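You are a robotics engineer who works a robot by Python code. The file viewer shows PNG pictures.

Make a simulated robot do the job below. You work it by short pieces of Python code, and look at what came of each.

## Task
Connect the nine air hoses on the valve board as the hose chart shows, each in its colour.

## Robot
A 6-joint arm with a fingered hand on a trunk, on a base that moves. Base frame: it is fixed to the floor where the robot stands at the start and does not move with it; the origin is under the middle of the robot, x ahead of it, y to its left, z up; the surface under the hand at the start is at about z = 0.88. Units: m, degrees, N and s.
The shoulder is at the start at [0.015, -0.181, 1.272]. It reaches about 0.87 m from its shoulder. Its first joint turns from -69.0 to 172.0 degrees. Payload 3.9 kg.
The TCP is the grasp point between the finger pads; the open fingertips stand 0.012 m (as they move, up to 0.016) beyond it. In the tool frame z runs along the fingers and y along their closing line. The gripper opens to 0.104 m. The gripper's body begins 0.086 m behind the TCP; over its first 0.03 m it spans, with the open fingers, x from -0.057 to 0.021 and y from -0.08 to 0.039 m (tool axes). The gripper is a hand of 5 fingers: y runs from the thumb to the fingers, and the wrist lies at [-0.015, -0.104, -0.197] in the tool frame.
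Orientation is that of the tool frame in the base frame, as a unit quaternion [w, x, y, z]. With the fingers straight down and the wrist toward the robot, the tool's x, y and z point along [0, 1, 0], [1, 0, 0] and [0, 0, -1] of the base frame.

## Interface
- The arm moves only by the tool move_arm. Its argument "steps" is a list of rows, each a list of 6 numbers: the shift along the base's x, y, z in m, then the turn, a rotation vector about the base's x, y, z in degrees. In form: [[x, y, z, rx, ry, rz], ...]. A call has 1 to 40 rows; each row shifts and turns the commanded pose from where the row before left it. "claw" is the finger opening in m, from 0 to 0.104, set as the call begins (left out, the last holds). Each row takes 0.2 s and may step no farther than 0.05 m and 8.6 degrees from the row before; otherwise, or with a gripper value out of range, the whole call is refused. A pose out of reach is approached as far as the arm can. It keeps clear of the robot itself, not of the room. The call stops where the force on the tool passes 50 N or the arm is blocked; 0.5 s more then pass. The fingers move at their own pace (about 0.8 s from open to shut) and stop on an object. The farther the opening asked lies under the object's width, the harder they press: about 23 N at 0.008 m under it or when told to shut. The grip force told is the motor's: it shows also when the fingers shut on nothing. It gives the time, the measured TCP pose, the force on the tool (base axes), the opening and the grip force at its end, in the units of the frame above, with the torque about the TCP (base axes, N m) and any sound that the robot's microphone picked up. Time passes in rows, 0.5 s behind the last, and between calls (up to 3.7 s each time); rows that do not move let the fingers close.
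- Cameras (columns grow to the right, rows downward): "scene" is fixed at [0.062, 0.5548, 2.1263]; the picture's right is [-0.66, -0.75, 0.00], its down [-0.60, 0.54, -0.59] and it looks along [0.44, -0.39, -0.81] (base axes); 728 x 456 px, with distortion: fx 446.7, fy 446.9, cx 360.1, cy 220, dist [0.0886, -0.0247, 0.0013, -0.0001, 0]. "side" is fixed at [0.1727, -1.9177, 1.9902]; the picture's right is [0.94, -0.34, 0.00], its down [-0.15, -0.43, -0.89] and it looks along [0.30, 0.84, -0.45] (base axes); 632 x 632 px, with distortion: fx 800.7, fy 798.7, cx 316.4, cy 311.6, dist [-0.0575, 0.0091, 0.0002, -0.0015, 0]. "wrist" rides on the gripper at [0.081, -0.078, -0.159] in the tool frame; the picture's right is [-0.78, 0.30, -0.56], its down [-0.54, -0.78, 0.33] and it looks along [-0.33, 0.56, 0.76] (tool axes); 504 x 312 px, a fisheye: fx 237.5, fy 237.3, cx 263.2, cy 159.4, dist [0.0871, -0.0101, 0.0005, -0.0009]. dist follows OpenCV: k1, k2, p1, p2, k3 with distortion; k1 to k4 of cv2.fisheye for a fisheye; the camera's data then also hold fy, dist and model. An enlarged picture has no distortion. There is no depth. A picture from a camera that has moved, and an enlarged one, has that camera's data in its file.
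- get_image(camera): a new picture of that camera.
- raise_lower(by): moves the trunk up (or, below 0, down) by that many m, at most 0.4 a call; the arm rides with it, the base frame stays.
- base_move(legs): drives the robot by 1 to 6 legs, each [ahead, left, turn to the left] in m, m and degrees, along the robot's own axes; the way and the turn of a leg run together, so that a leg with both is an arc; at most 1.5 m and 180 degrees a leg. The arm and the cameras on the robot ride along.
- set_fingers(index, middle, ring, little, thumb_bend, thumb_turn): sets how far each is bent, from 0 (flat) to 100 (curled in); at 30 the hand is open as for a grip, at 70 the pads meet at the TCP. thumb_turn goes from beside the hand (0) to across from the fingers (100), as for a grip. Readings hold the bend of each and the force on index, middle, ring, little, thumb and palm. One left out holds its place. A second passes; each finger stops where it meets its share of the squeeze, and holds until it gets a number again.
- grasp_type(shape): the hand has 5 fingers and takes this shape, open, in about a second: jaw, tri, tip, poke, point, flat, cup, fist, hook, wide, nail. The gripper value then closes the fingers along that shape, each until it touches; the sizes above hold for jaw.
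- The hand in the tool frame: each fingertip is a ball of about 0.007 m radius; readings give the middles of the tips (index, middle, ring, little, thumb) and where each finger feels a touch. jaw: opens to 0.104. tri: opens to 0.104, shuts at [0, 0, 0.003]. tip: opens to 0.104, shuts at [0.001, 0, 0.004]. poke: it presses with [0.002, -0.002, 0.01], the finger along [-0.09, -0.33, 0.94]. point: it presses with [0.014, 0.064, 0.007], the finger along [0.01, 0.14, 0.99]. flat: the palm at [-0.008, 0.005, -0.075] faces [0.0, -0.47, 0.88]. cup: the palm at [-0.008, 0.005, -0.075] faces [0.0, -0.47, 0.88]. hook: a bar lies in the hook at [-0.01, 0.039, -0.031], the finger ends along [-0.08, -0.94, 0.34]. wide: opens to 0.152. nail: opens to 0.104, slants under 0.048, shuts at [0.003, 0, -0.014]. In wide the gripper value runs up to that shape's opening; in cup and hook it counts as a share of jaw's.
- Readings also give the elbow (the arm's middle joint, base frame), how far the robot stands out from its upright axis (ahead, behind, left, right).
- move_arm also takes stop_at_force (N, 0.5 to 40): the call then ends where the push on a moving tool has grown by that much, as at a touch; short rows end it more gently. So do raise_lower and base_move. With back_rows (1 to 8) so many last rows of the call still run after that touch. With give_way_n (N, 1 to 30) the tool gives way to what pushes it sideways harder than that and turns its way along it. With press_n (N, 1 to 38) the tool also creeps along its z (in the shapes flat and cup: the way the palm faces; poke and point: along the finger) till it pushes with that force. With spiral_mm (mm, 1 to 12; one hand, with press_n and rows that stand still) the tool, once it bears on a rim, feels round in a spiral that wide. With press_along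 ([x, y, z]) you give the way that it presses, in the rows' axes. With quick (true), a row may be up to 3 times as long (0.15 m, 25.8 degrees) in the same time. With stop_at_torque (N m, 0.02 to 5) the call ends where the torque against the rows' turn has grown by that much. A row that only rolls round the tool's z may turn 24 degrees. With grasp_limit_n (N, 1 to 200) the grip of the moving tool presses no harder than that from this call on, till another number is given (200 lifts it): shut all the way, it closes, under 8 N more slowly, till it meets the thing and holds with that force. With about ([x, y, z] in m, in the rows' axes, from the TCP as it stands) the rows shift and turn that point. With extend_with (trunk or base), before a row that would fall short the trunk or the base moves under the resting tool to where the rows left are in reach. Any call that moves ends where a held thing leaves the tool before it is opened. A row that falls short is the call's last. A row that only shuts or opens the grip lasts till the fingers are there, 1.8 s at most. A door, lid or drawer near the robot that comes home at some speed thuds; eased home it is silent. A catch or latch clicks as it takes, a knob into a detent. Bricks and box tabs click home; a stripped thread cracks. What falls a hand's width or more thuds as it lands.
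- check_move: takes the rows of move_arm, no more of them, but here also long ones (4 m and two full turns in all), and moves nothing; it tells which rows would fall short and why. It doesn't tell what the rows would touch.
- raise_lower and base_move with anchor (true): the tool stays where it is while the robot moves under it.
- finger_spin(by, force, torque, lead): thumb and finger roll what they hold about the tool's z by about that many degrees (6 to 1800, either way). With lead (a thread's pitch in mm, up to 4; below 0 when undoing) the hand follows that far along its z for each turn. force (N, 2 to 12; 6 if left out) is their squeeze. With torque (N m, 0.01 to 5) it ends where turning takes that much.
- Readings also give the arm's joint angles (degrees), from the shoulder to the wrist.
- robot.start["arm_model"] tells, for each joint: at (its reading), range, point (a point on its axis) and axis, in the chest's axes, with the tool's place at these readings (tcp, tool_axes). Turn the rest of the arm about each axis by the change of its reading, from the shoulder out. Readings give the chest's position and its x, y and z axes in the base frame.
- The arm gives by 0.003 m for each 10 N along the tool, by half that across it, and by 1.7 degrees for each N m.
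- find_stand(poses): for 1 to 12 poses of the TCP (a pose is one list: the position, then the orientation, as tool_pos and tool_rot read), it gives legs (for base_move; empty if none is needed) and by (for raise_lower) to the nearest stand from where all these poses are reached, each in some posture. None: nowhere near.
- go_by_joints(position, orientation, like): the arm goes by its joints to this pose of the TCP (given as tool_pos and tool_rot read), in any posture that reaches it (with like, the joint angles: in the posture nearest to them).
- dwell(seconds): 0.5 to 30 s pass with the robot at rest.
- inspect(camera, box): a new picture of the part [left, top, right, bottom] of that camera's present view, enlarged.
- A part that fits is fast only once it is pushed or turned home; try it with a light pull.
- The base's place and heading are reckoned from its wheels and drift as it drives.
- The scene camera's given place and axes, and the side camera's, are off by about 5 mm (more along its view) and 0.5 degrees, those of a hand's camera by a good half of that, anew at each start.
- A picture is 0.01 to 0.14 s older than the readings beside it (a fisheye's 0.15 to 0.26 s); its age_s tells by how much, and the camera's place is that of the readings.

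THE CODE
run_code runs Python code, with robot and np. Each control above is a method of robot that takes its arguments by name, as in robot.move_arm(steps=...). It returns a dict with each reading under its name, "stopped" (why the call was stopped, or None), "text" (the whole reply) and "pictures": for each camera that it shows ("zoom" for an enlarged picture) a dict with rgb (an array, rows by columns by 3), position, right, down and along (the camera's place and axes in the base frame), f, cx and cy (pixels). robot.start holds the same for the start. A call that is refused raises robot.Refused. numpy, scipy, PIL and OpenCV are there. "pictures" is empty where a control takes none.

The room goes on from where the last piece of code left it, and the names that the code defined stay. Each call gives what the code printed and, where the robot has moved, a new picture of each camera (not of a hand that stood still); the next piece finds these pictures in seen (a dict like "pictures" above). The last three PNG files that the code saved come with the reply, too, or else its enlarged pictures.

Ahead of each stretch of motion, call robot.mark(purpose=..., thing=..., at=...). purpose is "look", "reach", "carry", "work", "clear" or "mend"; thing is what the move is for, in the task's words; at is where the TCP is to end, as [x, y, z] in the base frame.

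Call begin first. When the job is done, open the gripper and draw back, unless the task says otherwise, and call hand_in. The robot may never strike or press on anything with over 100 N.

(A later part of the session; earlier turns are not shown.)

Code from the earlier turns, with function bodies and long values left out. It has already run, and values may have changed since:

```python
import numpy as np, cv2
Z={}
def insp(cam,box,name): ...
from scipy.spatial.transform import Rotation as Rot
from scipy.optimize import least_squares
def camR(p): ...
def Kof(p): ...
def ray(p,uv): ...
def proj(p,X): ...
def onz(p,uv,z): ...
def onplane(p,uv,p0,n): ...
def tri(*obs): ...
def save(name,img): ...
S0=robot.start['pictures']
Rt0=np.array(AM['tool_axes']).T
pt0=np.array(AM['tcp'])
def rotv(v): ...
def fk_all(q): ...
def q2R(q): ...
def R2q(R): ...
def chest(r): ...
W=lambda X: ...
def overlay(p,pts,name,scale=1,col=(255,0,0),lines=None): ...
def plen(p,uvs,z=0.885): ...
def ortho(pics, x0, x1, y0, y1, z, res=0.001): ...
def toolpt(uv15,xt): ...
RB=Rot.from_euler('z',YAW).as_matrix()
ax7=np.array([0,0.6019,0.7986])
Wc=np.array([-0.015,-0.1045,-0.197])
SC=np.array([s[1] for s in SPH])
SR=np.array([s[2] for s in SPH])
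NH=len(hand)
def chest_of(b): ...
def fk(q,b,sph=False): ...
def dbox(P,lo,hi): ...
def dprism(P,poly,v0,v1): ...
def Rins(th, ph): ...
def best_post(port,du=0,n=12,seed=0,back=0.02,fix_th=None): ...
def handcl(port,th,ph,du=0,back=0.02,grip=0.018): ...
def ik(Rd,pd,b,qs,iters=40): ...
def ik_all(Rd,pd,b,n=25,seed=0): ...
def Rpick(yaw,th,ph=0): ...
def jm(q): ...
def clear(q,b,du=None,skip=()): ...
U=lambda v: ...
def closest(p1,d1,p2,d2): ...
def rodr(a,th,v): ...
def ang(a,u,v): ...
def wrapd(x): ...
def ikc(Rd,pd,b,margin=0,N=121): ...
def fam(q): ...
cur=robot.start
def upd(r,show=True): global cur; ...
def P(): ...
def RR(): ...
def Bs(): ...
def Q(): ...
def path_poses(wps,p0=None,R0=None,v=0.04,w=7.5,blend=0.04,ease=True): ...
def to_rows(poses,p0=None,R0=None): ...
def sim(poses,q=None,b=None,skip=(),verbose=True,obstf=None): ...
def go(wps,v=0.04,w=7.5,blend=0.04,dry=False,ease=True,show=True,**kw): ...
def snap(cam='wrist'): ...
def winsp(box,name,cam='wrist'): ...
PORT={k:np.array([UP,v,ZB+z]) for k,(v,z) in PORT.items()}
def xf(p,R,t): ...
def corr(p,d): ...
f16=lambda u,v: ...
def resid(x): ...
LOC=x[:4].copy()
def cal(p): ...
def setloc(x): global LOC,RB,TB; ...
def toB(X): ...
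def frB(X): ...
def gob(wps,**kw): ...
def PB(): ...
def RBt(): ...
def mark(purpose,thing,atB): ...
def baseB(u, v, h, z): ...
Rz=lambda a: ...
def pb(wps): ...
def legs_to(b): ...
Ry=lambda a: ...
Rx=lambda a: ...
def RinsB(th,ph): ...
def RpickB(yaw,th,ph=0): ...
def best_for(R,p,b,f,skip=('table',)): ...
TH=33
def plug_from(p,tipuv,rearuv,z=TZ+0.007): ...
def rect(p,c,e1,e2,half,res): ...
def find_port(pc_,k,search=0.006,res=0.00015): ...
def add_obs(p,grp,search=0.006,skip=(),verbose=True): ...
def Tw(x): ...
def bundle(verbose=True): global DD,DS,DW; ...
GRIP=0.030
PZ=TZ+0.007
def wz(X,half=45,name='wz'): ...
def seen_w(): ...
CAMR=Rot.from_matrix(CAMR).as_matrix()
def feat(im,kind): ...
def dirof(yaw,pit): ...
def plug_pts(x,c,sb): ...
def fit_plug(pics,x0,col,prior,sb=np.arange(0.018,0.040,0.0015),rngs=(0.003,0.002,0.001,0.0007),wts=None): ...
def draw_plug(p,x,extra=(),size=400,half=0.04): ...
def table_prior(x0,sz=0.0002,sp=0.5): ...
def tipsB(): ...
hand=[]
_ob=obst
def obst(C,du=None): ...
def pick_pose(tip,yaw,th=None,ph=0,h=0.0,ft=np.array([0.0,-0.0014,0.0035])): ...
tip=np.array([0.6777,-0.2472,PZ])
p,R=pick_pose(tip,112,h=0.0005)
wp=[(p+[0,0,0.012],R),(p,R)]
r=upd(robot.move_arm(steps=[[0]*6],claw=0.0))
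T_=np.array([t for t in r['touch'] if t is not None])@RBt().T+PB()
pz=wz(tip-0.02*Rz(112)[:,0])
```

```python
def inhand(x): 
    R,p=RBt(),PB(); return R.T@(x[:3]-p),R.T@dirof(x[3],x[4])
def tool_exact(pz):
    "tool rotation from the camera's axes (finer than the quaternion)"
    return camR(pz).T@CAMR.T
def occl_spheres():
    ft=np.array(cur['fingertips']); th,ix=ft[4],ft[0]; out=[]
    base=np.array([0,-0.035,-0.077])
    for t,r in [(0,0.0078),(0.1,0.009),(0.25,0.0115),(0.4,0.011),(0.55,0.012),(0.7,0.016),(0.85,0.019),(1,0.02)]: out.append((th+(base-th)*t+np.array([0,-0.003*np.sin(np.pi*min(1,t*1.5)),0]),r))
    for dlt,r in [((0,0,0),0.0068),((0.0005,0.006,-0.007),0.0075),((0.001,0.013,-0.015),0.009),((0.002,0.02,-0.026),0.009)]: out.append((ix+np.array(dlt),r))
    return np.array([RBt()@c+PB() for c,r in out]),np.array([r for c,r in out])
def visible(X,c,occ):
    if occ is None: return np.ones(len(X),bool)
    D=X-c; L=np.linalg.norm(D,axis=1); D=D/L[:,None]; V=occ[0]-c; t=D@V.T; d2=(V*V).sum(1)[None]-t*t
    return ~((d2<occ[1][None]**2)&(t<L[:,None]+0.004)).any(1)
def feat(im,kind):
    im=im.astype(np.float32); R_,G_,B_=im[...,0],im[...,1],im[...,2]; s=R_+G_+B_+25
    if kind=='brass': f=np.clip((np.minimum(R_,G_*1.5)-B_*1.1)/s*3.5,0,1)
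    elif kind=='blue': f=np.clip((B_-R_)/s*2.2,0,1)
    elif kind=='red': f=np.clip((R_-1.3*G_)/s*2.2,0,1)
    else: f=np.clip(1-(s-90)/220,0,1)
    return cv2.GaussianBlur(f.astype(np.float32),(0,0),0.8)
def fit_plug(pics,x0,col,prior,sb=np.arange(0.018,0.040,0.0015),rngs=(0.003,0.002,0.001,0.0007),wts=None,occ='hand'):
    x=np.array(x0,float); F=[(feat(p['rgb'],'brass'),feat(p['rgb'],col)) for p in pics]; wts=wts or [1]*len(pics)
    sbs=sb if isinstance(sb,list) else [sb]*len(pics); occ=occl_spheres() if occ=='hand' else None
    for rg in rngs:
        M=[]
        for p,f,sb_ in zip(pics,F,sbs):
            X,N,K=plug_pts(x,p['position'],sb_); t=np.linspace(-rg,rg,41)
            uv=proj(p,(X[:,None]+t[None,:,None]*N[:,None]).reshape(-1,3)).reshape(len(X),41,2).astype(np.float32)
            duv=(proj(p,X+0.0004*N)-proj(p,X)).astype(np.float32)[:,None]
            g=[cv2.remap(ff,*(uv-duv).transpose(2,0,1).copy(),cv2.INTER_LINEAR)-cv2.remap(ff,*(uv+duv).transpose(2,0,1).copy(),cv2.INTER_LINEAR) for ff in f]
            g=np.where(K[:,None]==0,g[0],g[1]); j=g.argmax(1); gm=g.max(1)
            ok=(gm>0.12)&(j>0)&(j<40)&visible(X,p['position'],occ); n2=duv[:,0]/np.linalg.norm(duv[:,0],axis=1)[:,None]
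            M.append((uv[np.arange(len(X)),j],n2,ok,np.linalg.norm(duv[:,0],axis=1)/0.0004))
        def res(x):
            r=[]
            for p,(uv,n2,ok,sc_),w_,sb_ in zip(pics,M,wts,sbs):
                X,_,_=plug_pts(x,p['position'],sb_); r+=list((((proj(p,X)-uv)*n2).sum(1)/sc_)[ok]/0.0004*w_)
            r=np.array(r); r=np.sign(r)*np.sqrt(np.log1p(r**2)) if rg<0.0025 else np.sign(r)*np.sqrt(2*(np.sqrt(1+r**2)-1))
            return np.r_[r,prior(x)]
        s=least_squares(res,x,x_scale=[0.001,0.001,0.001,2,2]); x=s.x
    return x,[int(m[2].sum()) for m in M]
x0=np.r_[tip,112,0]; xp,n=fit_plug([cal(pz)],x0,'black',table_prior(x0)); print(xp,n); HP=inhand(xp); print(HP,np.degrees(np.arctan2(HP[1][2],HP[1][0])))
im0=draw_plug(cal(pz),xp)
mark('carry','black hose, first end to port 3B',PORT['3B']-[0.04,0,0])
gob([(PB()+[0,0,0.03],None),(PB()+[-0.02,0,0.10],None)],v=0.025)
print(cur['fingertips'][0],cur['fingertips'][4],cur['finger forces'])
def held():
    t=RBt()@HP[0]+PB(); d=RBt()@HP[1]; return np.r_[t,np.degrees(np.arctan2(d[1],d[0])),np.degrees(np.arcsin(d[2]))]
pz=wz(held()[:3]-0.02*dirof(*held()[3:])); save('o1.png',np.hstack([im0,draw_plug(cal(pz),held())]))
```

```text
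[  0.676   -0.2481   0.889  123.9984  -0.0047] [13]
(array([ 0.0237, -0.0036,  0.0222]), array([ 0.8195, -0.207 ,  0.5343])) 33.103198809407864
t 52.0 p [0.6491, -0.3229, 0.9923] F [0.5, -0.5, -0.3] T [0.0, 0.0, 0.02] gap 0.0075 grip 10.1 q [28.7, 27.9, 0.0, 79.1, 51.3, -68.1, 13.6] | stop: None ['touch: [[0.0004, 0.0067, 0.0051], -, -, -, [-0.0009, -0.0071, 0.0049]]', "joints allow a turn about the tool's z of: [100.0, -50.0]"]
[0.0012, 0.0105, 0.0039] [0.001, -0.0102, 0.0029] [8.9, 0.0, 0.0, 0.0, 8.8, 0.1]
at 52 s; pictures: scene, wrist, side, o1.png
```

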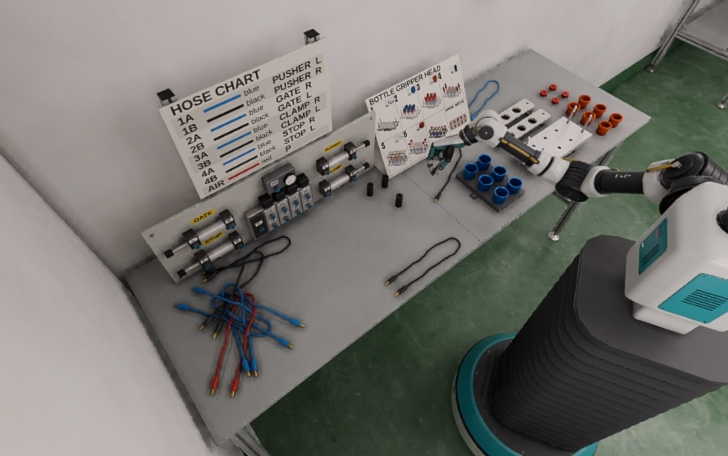

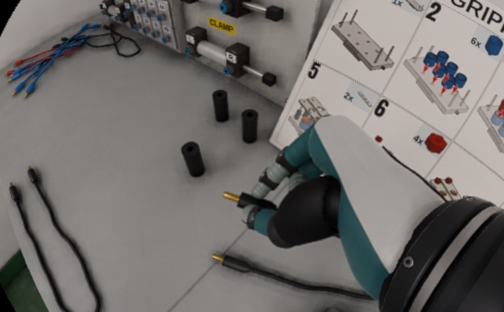

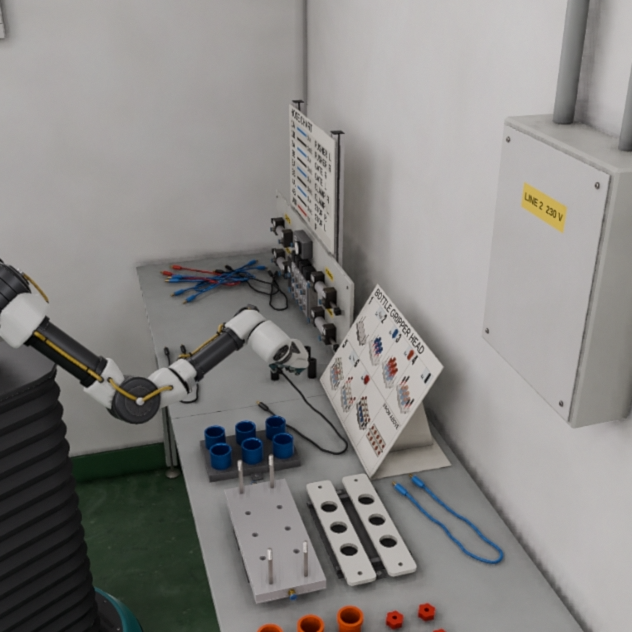

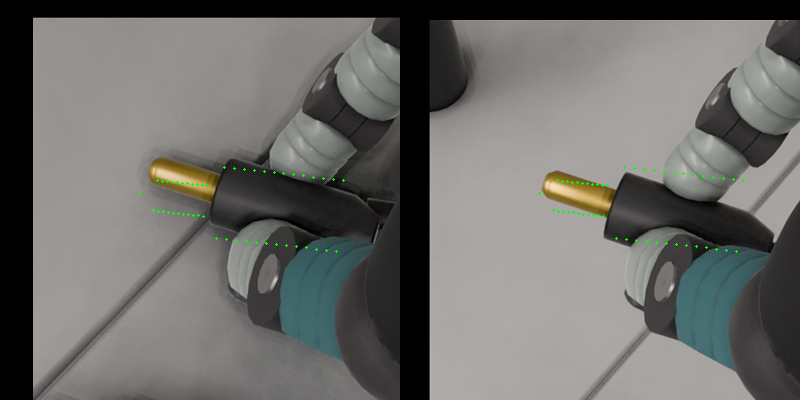

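```python
def seed(p,x,maxd=0.012,plane=None):
    x=np.array(x,float); d=dirof(x[3],x[4]); c=x[:3]-0.0075*d; uv=proj(p,c); dep=(c-p['position'])@p['along']; ppm=p['f']/dep
    m=(feat(p['rgb'],'brass')>0.45).astype(np.uint8); m=cv2.morphologyEx(m,cv2.MORPH_CLOSE,np.ones((3,3),np.uint8))
    n,lab,stt,cen=cv2.connectedComponentsWithStats(m); best=None
    for i in range(1,n):
        a=stt[i,4]/ppm**2; dd=np.linalg.norm(cen[i]-uv)/ppm
        if 1.5e-5<a<2.0e-4 and dd<maxd and (best is None or dd<best[0]): best=(dd,cen[i])
    if best is None: return x,False
    X=onplane(p,best[1],c,p['along'] if plane is None else plane); x[:3]+=X-c; return x,True
def fz(cam,X,half=None,name=None):
    p0=cal(S0[cam]); uv=proj(p0,X); w,h=(728,456) if cam=='scene' else (632,632)
    hx,hy=((60,38) if cam=='scene' else (52,52)) if half is None else (half,half*(0.625 if cam=='scene' else 1))
    p=robot.inspect(camera=cam,box=[int(max(0,uv[0]-hx)),int(max(0,uv[1]-hy)),int(min(w,uv[0]+hx)),int(min(h,uv[1]+hy))])['pictures']['zoom']
    if name: Z[name]=p
    return p
def pinch():
    t=[k for k in (cur.get('touch') or []) if k is not None]
    if len(t)==2: return np.mean(t,0)
    ft=np.array(cur['fingertips']); return (ft[0]+ft[4])/2+[0,0,0.002]
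def hand_prior(x0,sp=8,sz=0.0025):
    R,p=RBt(),PB(); c=R@pinch()+p
    def f(x):
        d=dirof(x[3],x[4]); r=x[:3]-c; r=r-d*(r@d); dn=U(np.cross(R[:,1],d)); dn*=np.sign(dn@R[:,2])
        return np.r_[r@R[:,1]/0.0007,(r@dn-0.002)/sz,(x[3]-x0[3])/15,(x[4]-x0[4])/sp,(x[:3]-x0[:3])/0.02]
    return f
def report(x):
    t,d=inhand(x); c=pinch(); r=t-c; s=r@d; r=r-s*d; dn=U(np.cross([0,1,0],d)); dn*=np.sign(dn[2])
    print('in hand: tip',t,'lean %.1f skew %.1f grip@%.1f mm, axis beyond contacts %.1f mm, lateral %.1f'%(np.degrees(np.arctan2(d[2],d[0])),np.degrees(np.arcsin(d[1])),s*1000,r@dn*1000,r[1]*1000))
HP=(np.array([0.0245,0,0.0225]),np.array([0.839,0,0.545]))
ps_=fz('scene',held()[:3]); pd_=fz('side',held()[:3])
x0=held(); x1,ok=seed(cal(pz),x0); x1,n=fit_plug([cal(pz)],x1,'black',hand_prior(x0,3)); report(x1)
x2,n=fit_plug([cal(pz),cal(ps_),cal(pd_)],x1,'black',hand_prior(x0,15)); print(x2,n); report(x2)
save('o1.png',np.hstack([draw_plug(cal(p_),x2) for p_ in (pz,ps_,pd_)]))
```

```text
in hand: tip [0.0227 0.0008 0.026 ] lean 34.2 skew 1.7 grip@30.8 mm, axis beyond contacts 4.5 mm, lateral 0.1
[  0.6632  -0.2464   0.9804 106.4543 -12.4482] [38, 23, 3]
in hand: tip [0.0208 0.0028 0.0308] lean 45.5 skew 5.4 grip@33.2 mm, axis beyond contacts 3.0 mm, lateral -0.2
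at 52 s; pictures: o1.png
```

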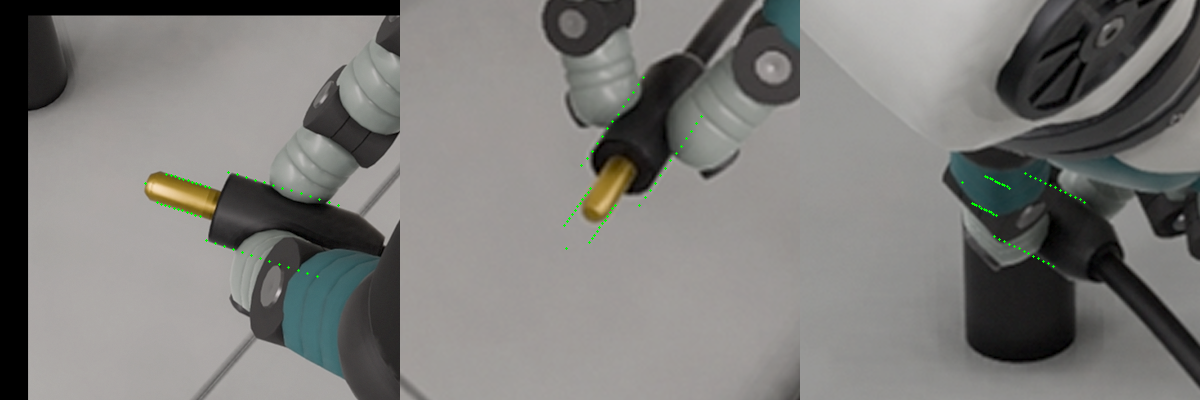

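```python
def blob(p,X,maxd=0.012):
    uv=proj(p,X); dep=(X-p['position'])@p['along']; ppm=p['f']/dep
    m=(feat(p['rgb'],'brass')>0.4).astype(np.uint8); m=cv2.morphologyEx(m,cv2.MORPH_CLOSE,np.ones((3,3),np.uint8))
    n,lab,stt,cen=cv2.connectedComponentsWithStats(m); best=None
    for i in range(1,n):
        a=stt[i,4]/ppm**2; dd=np.linalg.norm(cen[i]-uv)/ppm
        if 1.2e-5<a<2.0e-4 and dd<maxd and (best is None or dd<best[0]): best=(dd,i)
    if best is None: return None
    return cen[best[1]],lab==best[1]
c0=x1[:3]-0.0075*dirof(*x1[3:])
bw,bs=blob(cal(pz),c0),blob(cal(ps_),c0)
X,e=tri((cal(pz),bw[0]),(cal(ps_),bs[0])); print(X,e,'tool',RBt().T@(X-PB()),'pinch',pinch())
tb=list(tipsB()[[0,4]])+[RBt()@np.array(t)+PB() for t in cur['touch'] if t is not None]
x3=np.r_[X+0.0075*dirof(*x1[3:]),x1[3:]]
save('o1.png',np.hstack([draw_plug(cal(p_),x3,tb,size=500,half=0.035) for p_ in (pz,ps_,pd_)]))
```

```text
[ 0.6636 -0.2567  0.99  ] 0.000543839177742298 tool [ 0.0179 -0.0008  0.0174] pinch [-0.0003 -0.0002  0.005 ]
at 52 s; pictures: o1.png
```

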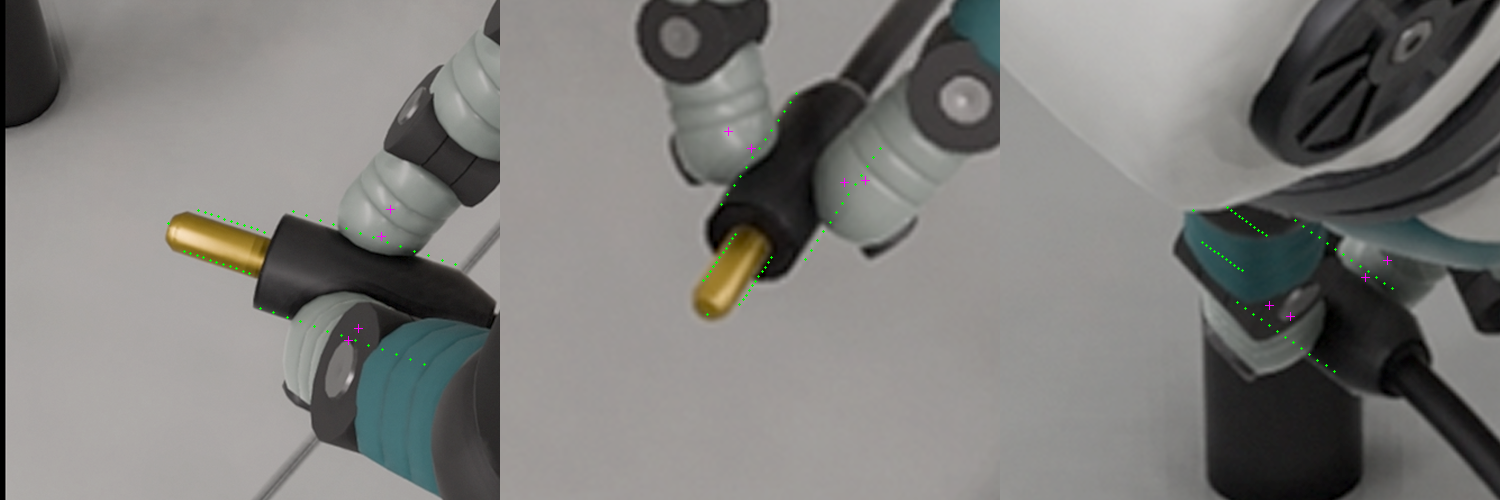

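```python
HP=(np.array([0.0179,-0.0008,0.0185])+0.0075*np.array([0.839,0,0.545]),np.array([0.839,0,0.545]))
for st_ in [(0.1,0.33,30),(0.08,0.33,45),(0.1,0.33,60),(0.0,0.2,30)]:
    b=baseB(*st_,1.346); print('stand',st_)
    for pos in [(0.5,0.1),(0.6,0.0),(0.6,0.2),(0.5,0.35),(0.65,0.4)]:
        row=[]
        for yaw in range(-90,300,30):
            s_=[q for q in ikc(RB@RpickB(yaw,TH,7),frB([pos[0],pos[1],0.895]),b) if q[5]<0 and q[1]<100]
            row.append('%4d'%max([jm(q) for q in s_]) if s_ else '   -')
        print(pos,''.join(row))
print('          ',''.join('%4d'%y for y in range(-90,300,30)))
```

```text
stand (0.1, 0.33, 30)
(0.5, 0.1)    -   -   6  22  15   -   -   -  26  28   -   -   -
(0.6, 0.0)    -   -   5   9   -   -   -  20  26   -   -   -   -
(0.6, 0.2)    -   -   7  23  30  27  31  41  36   7   -   -   -
(0.5, 0.35)    -   -   -   -   -   2  18  22  31   6   -   -   -
(0.65, 0.4)    -   -   -   5   7  16  29  39  27   -   -   -   -
stand (0.08, 0.33, 45)
(0.5, 0.1)    -   -   -   -   -   -   -   -   -   -  33  10   -
(0.6, 0.0)    -   8   -   -   -   -   -   0  26   -   1   -   -
(0.6, 0.2)    -   -   -  16  25   -   -   -  32  26   0   -   -
(0.5, 0.35)    -   -   -   5   8  19  17  20  29  31   0   -   -
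(0.65, 0.4)    -   -   -  19  25  36  38  46  39  15   -   -   -
stand (0.1, 0.33, 60)
(0.5, 0.1)    -   -   2   -   -   -   -   -   -   -   -   -   -
(0.6, 0.0)    -   -   -   -   -   -   -   -   -  18  19   -   -
(0.6, 0.2)    0   -   -   0   -   -   -   -   -   -  33  15   0
(0.5, 0.35)    -   -   -  11  16  16   4   -   -   -  36   0   -
(0.65, 0.4)    -   -   -   7  26  30  22  18  41  34   5   -   -
stand (0.0, 0.2, 30)
(0.5, 0.1)    -   -   7  18  28  27  30  39  34   7   -   -   -
(0.6, 0.0)    -   -  13  29  44  44  51  51   -   -   -   -   -
(0.6, 0.2)    -   -   4  15  20  31  44  46  27   -   -   -   -
(0.5, 0.35)    -   -   -   -   -   0  12  24  27  16   -   -   -
(0.65, 0.4)    -   -   -   -   8  12  20  27   -   -   -   -   -
            -90 -60 -30   0  30  60  90 120 150 180 210 240 270
at 52 s; pictures: none, as the robot has not moved
```

```python
def Rhold(yaw,pitch,ph=0): return Rz(yaw)@Ry(-pitch)@RinsB(TH,ph)
wpA=[([0.675,-0.31,1.15],Rhold(95,15)),([0.68,-0.32,1.35],Rhold(65,35)),([0.67,-0.31,1.50],Rhold(40,50)),([0.56,-0.27,1.56],Rhold(40,55))]
ps=path_poses(pb(wpA),v=0.035); ok,mj,wo,qe,dm=sim(ps); print(robot.check_move(steps=to_rows(ps))['text'])
for st_ in [(0.02,0.26,30),(0.06,0.28,30)]:
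    b2=baseB(*st_,1.346); R_,p_=fk(qe,b2); print(toB(p_))
    wpB=[([0.51,0.27,1.48],Rhold(25,55)),([0.62,0.14,1.25],Rhold(0,35)),([0.75,0.03,1.02],Rhold(0,8)),([0.775,0.04,0.945],Rhold(0,0)),([0.825,0.04,0.945],None)]
    ps2=path_poses(pb(wpB),p0=p_,R0=R_,v=0.035); sim(ps2,qe,b2)
```

```text
sim 20 rows ok True margin 13 maxstep 11 q [ 70. -10.   0. 120. -37. -97.  80.] {}
every row is in reach
fingertips at the last pose, as now bent (base frame): [[0.545, -0.31, 1.558], [0.486, -0.337, 1.551], [0.479, -0.34, 1.534], [0.474, -0.342, 1.523], [0.532, -0.294, 1.558]]
[0.5853 0.2793 1.5607]
  IK fails at row 1 [ 63. -23.   0. 126. -54. -89.  75.]
  sim 25 rows ok False margin 0 maxstep 18 q [ 52.  21.   0.  18. -38. -58. 134.] {'board': (0.056, 24, 18), 'valve': (0.036, 24, 15), 'reg': (0.018, 24, 28), 'cyl': (0.016, 24, 18)}
[0.6253 0.2993 1.5607]
  IK fails at row 2 [ 62. -23.   0. 131. -62. -86.  68.]
  sim 26 rows ok False margin 0 maxstep 84 q [ 35.  23.   0.  48. -28. -71. 127.] {'board': (0.056, 25, 18), 'valve': (0.036, 25, 15), 'reg': (0.018, 25, 28), 'cyl': (0.016, 25, 18)}
at 52 s; pictures: scene, wrist, side
```

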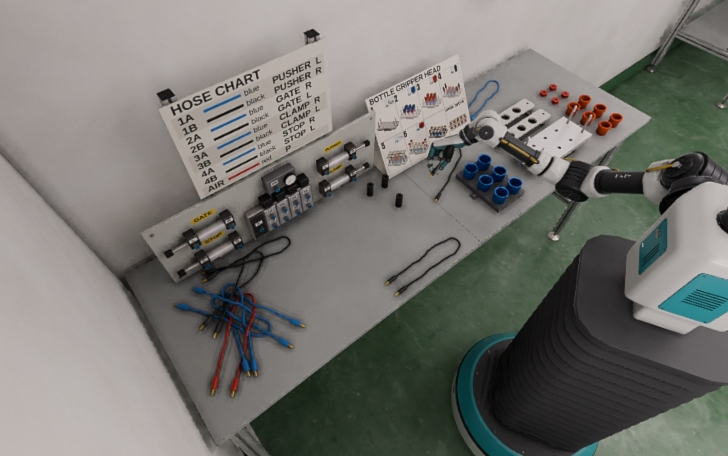

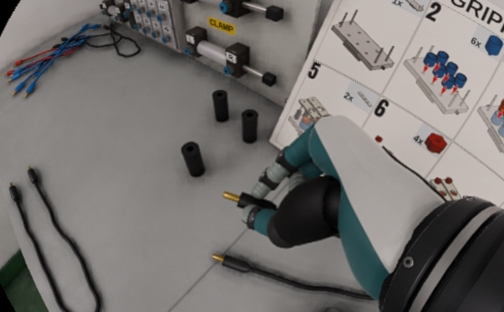

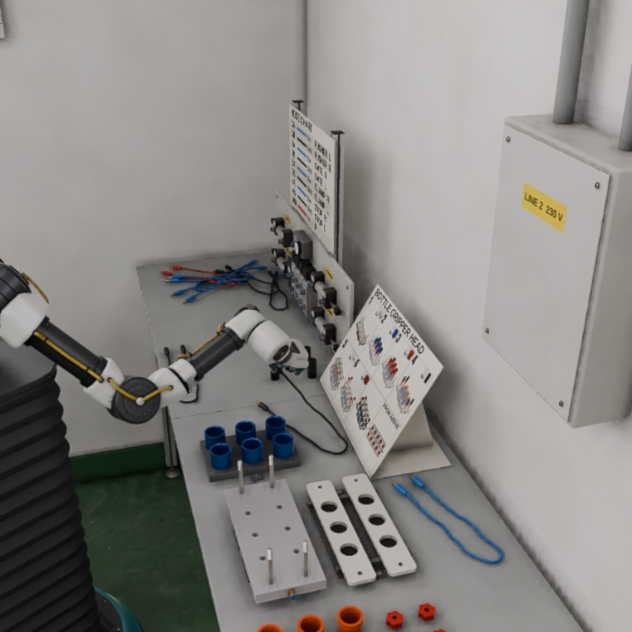

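```python
for yw,ph in [(60,0),(60,20),(45,30)]:
  wpA=[([0.675,-0.31,1.15],Rhold(95,15)),([0.68,-0.32,1.35],Rhold(75,35,ph/2)),([0.67,-0.31,1.50],Rhold(yw,50,ph)),([0.53,-0.29,1.56],Rhold(yw,55,ph))]
  ps=path_poses(pb(wpA),v=0.035); ok,mj,wo,qe,dm=sim(ps)
  for st_ in [(0.07,0.30,32)]:
    b2=baseB(*st_,1.346); R_,p_=fk(qe,b2); print(toB(p_))
    wpB=[([0.57,0.29,1.48],Rhold(yw,55,ph)),([0.66,0.13,1.25],Rhold(yw/2,35,ph)),([0.75,0.01,1.03],Rhold(0,8,10)),([0.775,0.04,0.945],Rhold(0,0,10)),([0.825,0.04,0.945],None)]
    ps2=path_poses(pb(wpB),p0=p_,R0=R_,v=0.035); sim(ps2,qe,b2)
```

```text
sim 20 rows ok True margin 2 maxstep 8 q [  68.   15.    0.  134.    7. -113.   97.] {}
[0.6049 0.318  1.5607]
  IK fails at row 1 [  58.   21.    0.  144.   11. -112.  104.]
  sim 24 rows ok False margin 0 maxstep 29 q [-66. 136.   0.  79.  62. -35. 172.] {'board': (0.008, 23, 18), 'chart': (0.036, 23, 28), 'valve': (-0.004, 23, 15), 'reg': (0.035, 23, 13), 'cyl': (-0.028, 23, 17)}
  sim 20 rows ok True margin 11 maxstep 8 q [ 62.  47.   0. 133.  52. -93. 129.] {}
[0.6049 0.318  1.5607]
  IK fails at row 1 [ 45.  68.   0. 142.  58. -75. 141.]
  sim 24 rows ok False margin 0 maxstep 27 q [ 27.  32.   0.  61.  -9. -74. 126.] {'board': (0.056, 23, 18), 'valve': (0.038, 23, 15), 'reg': (0.04, 23, 28), 'cyl': (0.016, 23, 18)}
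  sim 20 rows ok True margin 6 maxstep 8 q [  67.   34.    0.  134.   39. -109.  129.] {}
[0.6049 0.318  1.5607]
  IK fails at row 1 [ 44.  68.   0. 144.  49. -81. 153.]
  sim 24 rows ok False margin 0 maxstep 28 q [-66. 136.   0.  79.  62. -35. 172.] {'board': (0.008, 23, 18), 'chart': (0.036, 23, 28), 'valve': (-0.004, 23, 15), 'reg': (0.035, 23, 13), 'cyl': (-0.028, 23, 17)}
at 52 s; pictures: none, as the robot has not moved
```

```python
for yw,ph in [(45,0),(45,15)]:
  wpA=[([0.675,-0.31,1.15],Rhold(95,15)),([0.68,-0.32,1.35],Rhold(70,35,ph/2)),([0.67,-0.31,1.50],Rhold(yw,50,ph)),([0.60,-0.31,1.56],Rhold(yw,55,ph))]
  ps=path_poses(pb(wpA),v=0.035); ok,mj,wo,qe,dm=sim(ps)
  for st_ in [(0.06,0.29,32)]:
    b2=baseB(*st_,1.346); R_,p_=fk(qe,b2); print(toB(p_))
    wpB=[([0.65,0.28,1.48],Rhold(yw,55,ph)),([0.67,0.12,1.25],Rhold(yw/2,35,ph)),([0.73,0.0,1.04],Rhold(0,8,10)),([0.775,0.04,0.945],Rhold(0,0,10)),([0.825,0.04,0.945],None)]
    ps2=path_poses(pb(wpB),p0=p_,R0=R_,v=0.035); sim(ps2,qe,b2)
```

```text
sim 19 rows ok True margin 15 maxstep 11 q [  68.   10.    0.  121.  -13. -100.   91.] {}
[0.6656 0.2904 1.5607]
  IK fails at row 8 [  3.  62.   0. 140.  -5. -94. 148.]
  sim 24 rows ok False margin 0 maxstep 18 q [ 30.  30.   0.  56. -11. -72. 126.] {'board': (0.056, 23, 18), 'valve': (0.038, 23, 15), 'reg': (0.04, 23, 28), 'cyl': (0.016, 23, 18)}
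  sim 19 rows ok True margin 11 maxstep 8 q [  67.   24.    0.  123.   14. -104.  108.] {}
[0.6656 0.2904 1.5607]
  IK fails at row 4 [ 24.  65.   0. 140.  21. -83. 149.]
  sim 24 rows ok False margin 1 maxstep 19 q [ 30.  30.   0.  56. -11. -72. 126.] {'board': (0.056, 23, 18), 'valve': (0.038, 23, 15), 'reg': (0.04, 23, 28), 'cyl': (0.016, 23, 18)}
at 52 s; pictures: none, as the robot has not moved
```

```python
from scipy.interpolate import PchipInterpolator
def keyq(R,p,b,qnear):
    s_=[q for q in ikc(R,p,b) if q[5]<20]
    if not s_:
        q,ok=ik(R,p,b,qnear,80)
        if not ok: raise RuntimeError('no IK at %s'%toB(p))
        return q
    return min(s_,key=lambda q:np.abs(q-qnear).sum())
def jposes(wpsB,q=None,b=None,p0=None,R0=None,v=0.04,w=7.5,ease=(True,True)):
    b=Bs() if b is None else b; p0=P() if p0 is None else p0; R0=RR() if R0 is None else R0
    q=Q() if q is None else q; q,_=ik(R0,p0,b,q); qs=[q]; Rl=R0
    for p,R in pb(wpsB):
        Rl=Rl if R is None else R; qs.append(keyq(Rl,p,b,qs[-1]))
    qs=np.array(qs); ks=[fk(x,b) for x in qs]
    L=[max(np.linalg.norm(B[1]-A[1])/v,np.degrees(Rot.from_matrix(B[0]@A[0].T).magnitude())/w,1e-3) for A,B in zip(ks,ks[1:])]
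    f=PchipInterpolator(np.r_[0,np.cumsum(L)],qs); ss=np.linspace(0,sum(L),120); qq=f(ss); kk=[fk(x,b) for x in qq]
    dl=[max(np.linalg.norm(B[1]-A[1])/v,np.degrees(Rot.from_matrix(B[0]@A[0].T).magnitude())/w,np.abs(y-x).max()/11) for A,B,x,y in zip(kk,kk[1:],qq,qq[1:])]
    S=np.r_[0,np.cumsum(dl)]; n=int(np.ceil(S[-1]+0.5*sum(ease))); wts=np.ones(n)
    if n>1:
        if ease[0]: wts[0]=0.5
        if ease[1]: wts[-1]=0.5
    return [fk(f(np.interp(s,S,ss)),b)[::-1] for s in np.cumsum(wts)/wts.sum()*S[-1]]
def showpath(ps,step=3): print('   ',' '.join('(%.2f,%.2f,%.2f)'%tuple(toB(p)) for p,R in ps[::-1][::step][::-1]))
def run(poses,show=True,**kw):
    rows=to_rows(poses)
    while rows:
        r=upd(robot.move_arm(steps=rows[:40],**kw),show); rows=rows[40:]
        if r['stopped']: break
    return r
wpA=[([0.675,-0.31,1.15],Rhold(95,15)),([0.68,-0.32,1.35],Rhold(70,35)),([0.675,-0.31,1.50],Rhold(45,48)),([0.61,-0.29,1.56],Rhold(42,50))]
psA=jposes(wpA,v=0.035); ok,mj,wo,qe,dm=sim(psA); showpath(psA); print(robot.check_move(steps=to_rows(psA))['text'])
b2=baseB(0.06,0.28,31,1.346); R_,p_=fk(qe,b2); print(toB(p_))
wpB=[([0.665,0.29,1.48],Rhold(40,45)),([0.73,0.13,1.25],Rhold(15,20)),([0.75,0.01,1.05],Rhold(0,3,5)),([0.775,0.04,0.945],Rhold(0,0,10))]
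ps2=jposes(wpB,qe,b2,p_,R_,v=0.035); sim(ps2,qe,b2); showpath(ps2)
```

```text
sim 19 rows ok True margin 15 maxstep 11 q [  72.    3.    0.  114.  -23. -100.   85.] {}
    (0.68,-0.29,1.01) (0.68,-0.31,1.11) (0.67,-0.30,1.21) (0.67,-0.31,1.32) (0.70,-0.34,1.41) (0.67,-0.31,1.50) (0.61,-0.29,1.56)
every row is in reach
fingertips at the last pose, as now bent (base frame): [[0.593, -0.333, 1.557], [0.535, -0.363, 1.556], [0.527, -0.366, 1.54], [0.521, -0.37, 1.529], [0.579, -0.317, 1.558]]
[0.6751 0.29   1.5607]
  sim 23 rows ok True margin 12 maxstep 6 q [ 20.  30.   0.  73. -10. -81. 129.] {}
    (0.66,0.29,1.51) (0.68,0.28,1.42) (0.71,0.23,1.34) (0.73,0.15,1.27) (0.74,0.10,1.19) (0.75,0.05,1.10) (0.76,0.00,1.02) (0.77,0.04,0.95)
at 52 s; pictures: scene, wrist, side
```

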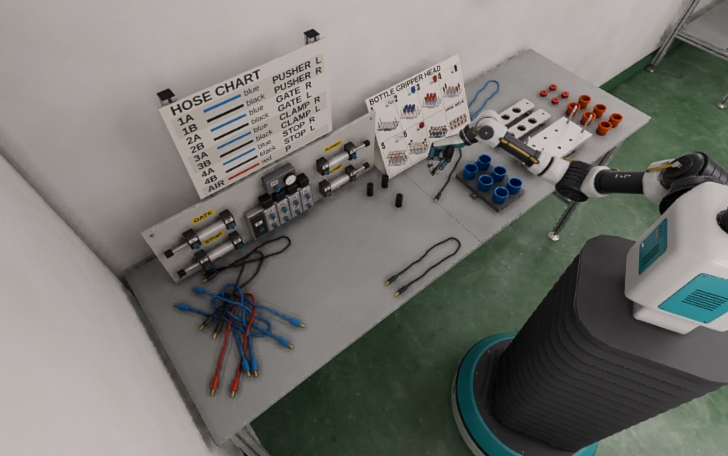

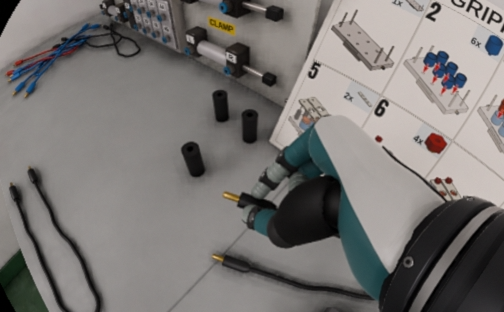

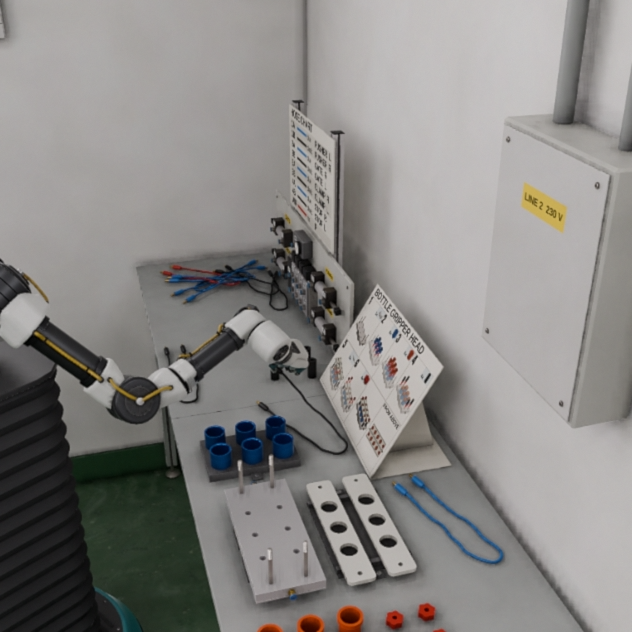

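```python
def brass_tool():
    "ray to the brass tip in the tool frame, cut with the pinch plane"
    x=held(); pz_=wz(x[:3]-0.02*dirof(*x[3:])); bb=blob(cal(pz_),x[:3]-0.0075*dirof(*x[3:]),0.02)
    if bb is None: return None,pz_
    R,p=RBt(),PB(); X=onplane(cal(pz_),bb[0],p+R[:,2]*0.018,R[:,2]); return R.T@(X-p),pz_
print(brass_tool()[0])
run(psA[:9]); bt,pz=brass_tool(); print(bt,cur['finger forces'])
```

```text
[ 0.0178 -0.0011  0.018 ]
t 54.3 p [0.6427, -0.3422, 1.281] F [-0.1, -1.2, -0.1] T [0.0, 0.03, -0.02] gap 0.0075 grip 10.0 q [28.7, 47.0, 0.0, 113.0, 47.7, -67.5, 87.5] | stop: None ['touch: [[0.0, 0.0052, 0.0051], -, -, -, [-0.0005, -0.0058, 0.0053]]', "joints allow a turn about the tool's z of: [50.0, -40.0]"]
[ 0.0196 -0.0009  0.018 ] [8.6, 0.1, 0.0, 0.0, 8.5, 0.0]
at 54 s; pictures: scene, wrist, side, 094_zoom.png, 096_zoom.png
```

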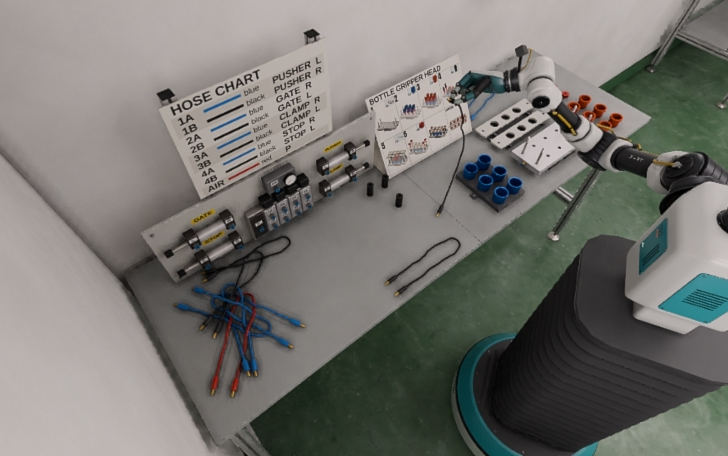

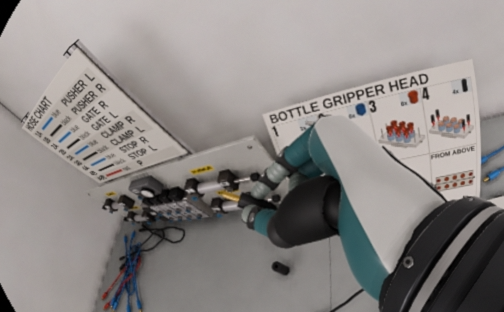

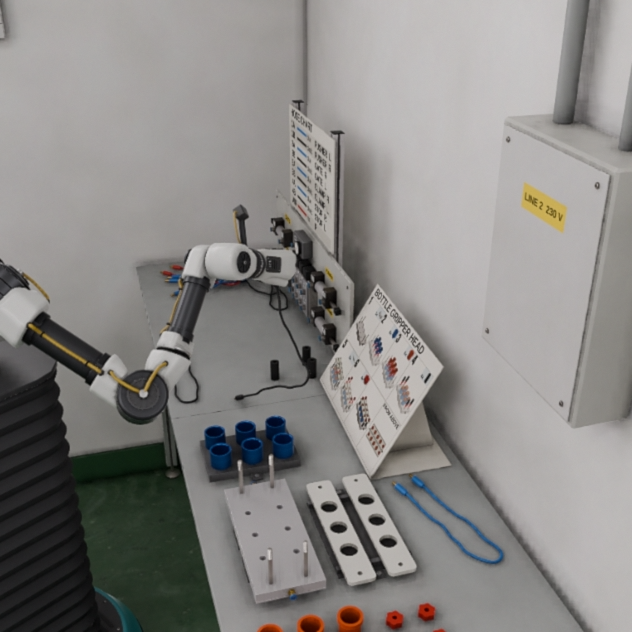

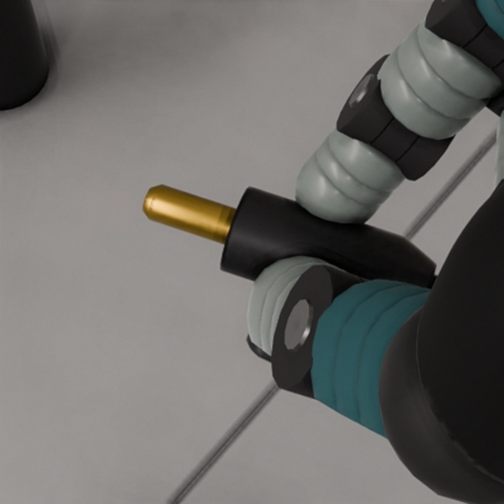

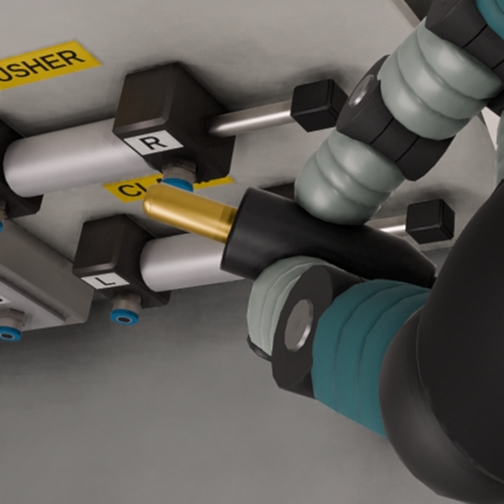

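```python
run(psA[9:]); print(PB())
```

```text
t 58.1 p [0.5842, -0.3272, 1.5539] F [-0.5, -0.2, -1.0] T [0.0, 0.0, -0.02] gap 0.0073 grip 10.3 q [70.2, 1.2, 0.0, 112.7, -24.8, -98.5, 84.6] | stop: None ['touch: [[0.0011, 0.0059, 0.0044], -, -, -, [-0.0003, -0.0051, 0.0051]]', "joints allow a turn about the tool's z of: [20.0, -210.0]"]
[ 0.609  -0.288   1.5565]
at 58 s; pictures: scene, wrist, side
```

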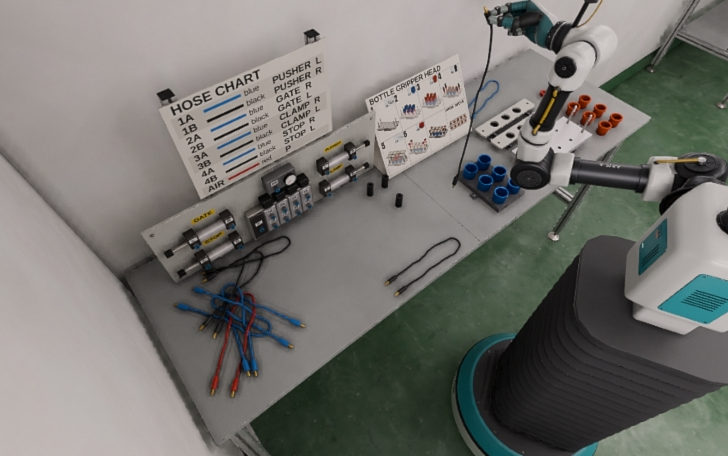

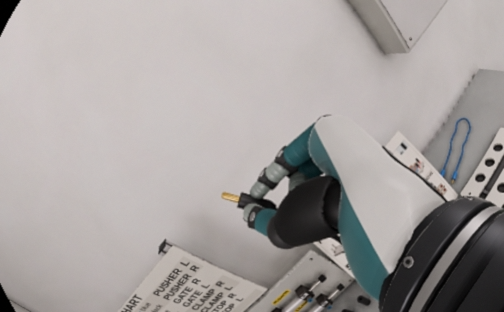

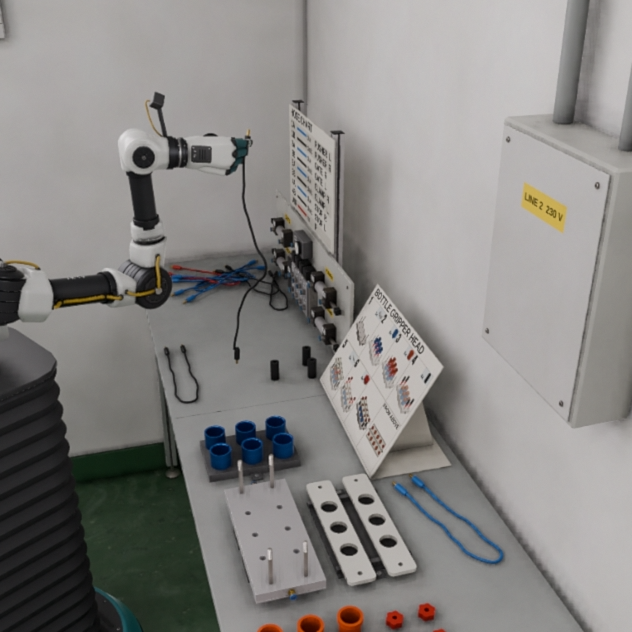

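```python
print('free end',tri((cal(seen['scene']),(453,187)),(cal(seen['side']),(236,363))))
mark('carry','black hose, first end to port CLAMP L',PORT['CLAMP L']-[0.04,0,0])
upd(robot.base_move(legs=legs_to(baseB(0.06,0.28,31,0)))); print(PB(),toB([Bs()[0],Bs()[1],0]),Bs()[2]+LOC[2])
```

```text
free end (array([ 0.5731, -0.2613,  1.0126]), np.float64(0.0014814096914677352))
t 62.1 p [0.688, 0.218, 1.5525] F [-0.9, 0.2, -0.4] T [-0.02, 0.01, 0.02] gap 0.0071 grip 10.5 q [70.2, 1.4, 0.0, 112.8, -24.6, -98.6, 84.7] | stop: None ['touch: [[0.0005, 0.0047, 0.005], -, -, -, [0.0012, -0.0051, 0.0047]]']
[0.6737 0.2632 1.5551] [0.0567 0.2628 0.0026] 30.085962623203866
at 62 s; pictures: scene, wrist, side
```

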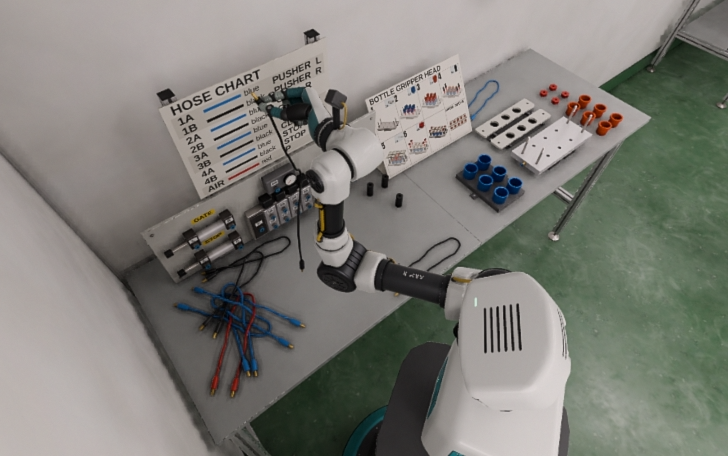

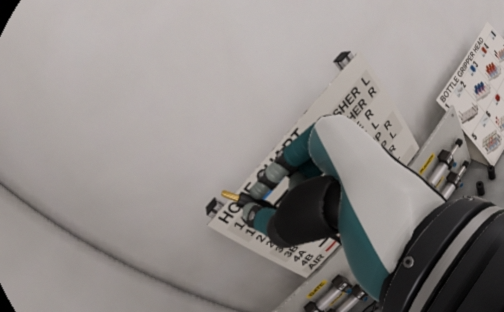

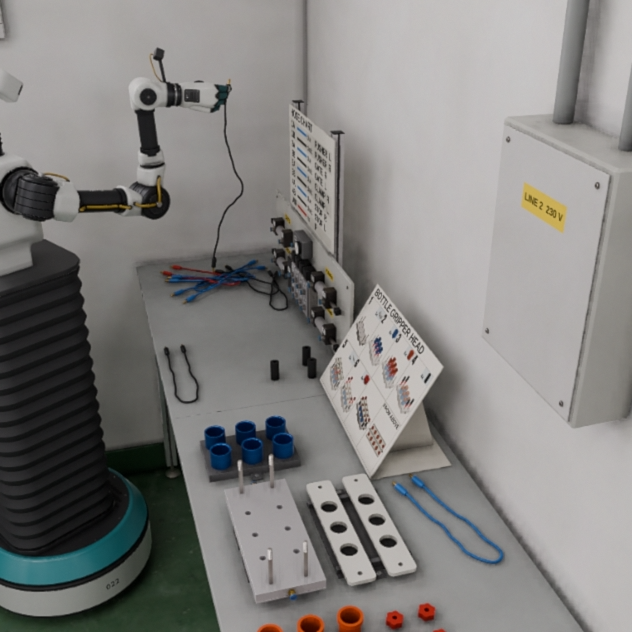

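```python
c0=held()[:3]-0.0075*dirof(*held()[3:]); a=cal(fz('scene',c0)); b=cal(fz('side',c0)); ba,bb=blob(a,c0,0.04),blob(b,c0,0.04)
if ba and bb:
    X,e=tri((a,ba[0]),(b,bb[0])); print('drift',X-c0,e); setloc(LOC+np.r_[(X-c0)[:2],0,0])
def ins_pose(port,gap,ph=10,hp=None):
    "tool pose that holds the plug on the port's axis, its tip gap before the face"
    t,d=HP if hp is None else hp
    th=np.degrees(np.arctan2(d[2],d[0])); R=RinsB(th,ph); dd=R@d
    ax=np.cross(dd,[1,0,0]); R=rotv(ax)@R if np.linalg.norm(ax)>1e-6 else R
    return PORT[port]-[gap,0,0]-R@t,R
p,R=ins_pose('CLAMP L',0.03,10); print(p)
wpB=[([0.665,0.25,1.43],Rhold(35,42)),([0.72,0.11,1.24],Rhold(15,20)),([0.745,0.015,1.05],Rhold(0,3,5)),(p,R)]
ps=jposes(wpB,v=0.032); ok,mj,wo,qe,dm=sim(ps); showpath(ps); txt=robot.check_move(steps=to_rows(ps))['text']; print(txt)
if ok and txt.startswith('every'): run(ps); print(PB()-p)
```

```text
drift [-0.0004  0.0088  0.0016] 0.0008602385598056605
[0.7774 0.0382 0.9455]
  sim 24 rows ok True margin 13 maxstep 6 q [ 23.  27.   0.  70. -12. -80. 127.] {}
    (0.66,0.25,1.48) (0.67,0.24,1.39) (0.70,0.19,1.32) (0.72,0.12,1.26) (0.73,0.08,1.18) (0.74,0.04,1.09) (0.75,0.01,1.01) (0.78,0.04,0.95)
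every row is in reach
fingertips at the last pose, as now bent (base frame): [[0.78, -0.032, 0.94], [0.738, -0.027, 0.988], [0.72, -0.023, 0.985], [0.707, -0.021, 0.983], [0.78, -0.014, 0.943]]
t 68.3 p [0.68, 0.1957, 1.4197] F [0.0, 0.2, -0.6] T [0.0, 0.0, 0.01] gap 0.0 grip 11.3 q [50.7, 0.2, 0.0, 123.0, -32.7, -97.6, 83.7] | stop: stopped in row 7: the held thing left the tool; the commanded pose is now the measured one ["joints allow a turn about the tool's z of: [20.0, -90.0]", 'heard: thud, thud', 'stopped in row 7: the held thing left the tool; the commanded pose is now the measured one']
[-0.1104  0.211   0.4767]
at 68 s; pictures: scene, wrist, side, 102_zoom.png, 103_zoom.png
```

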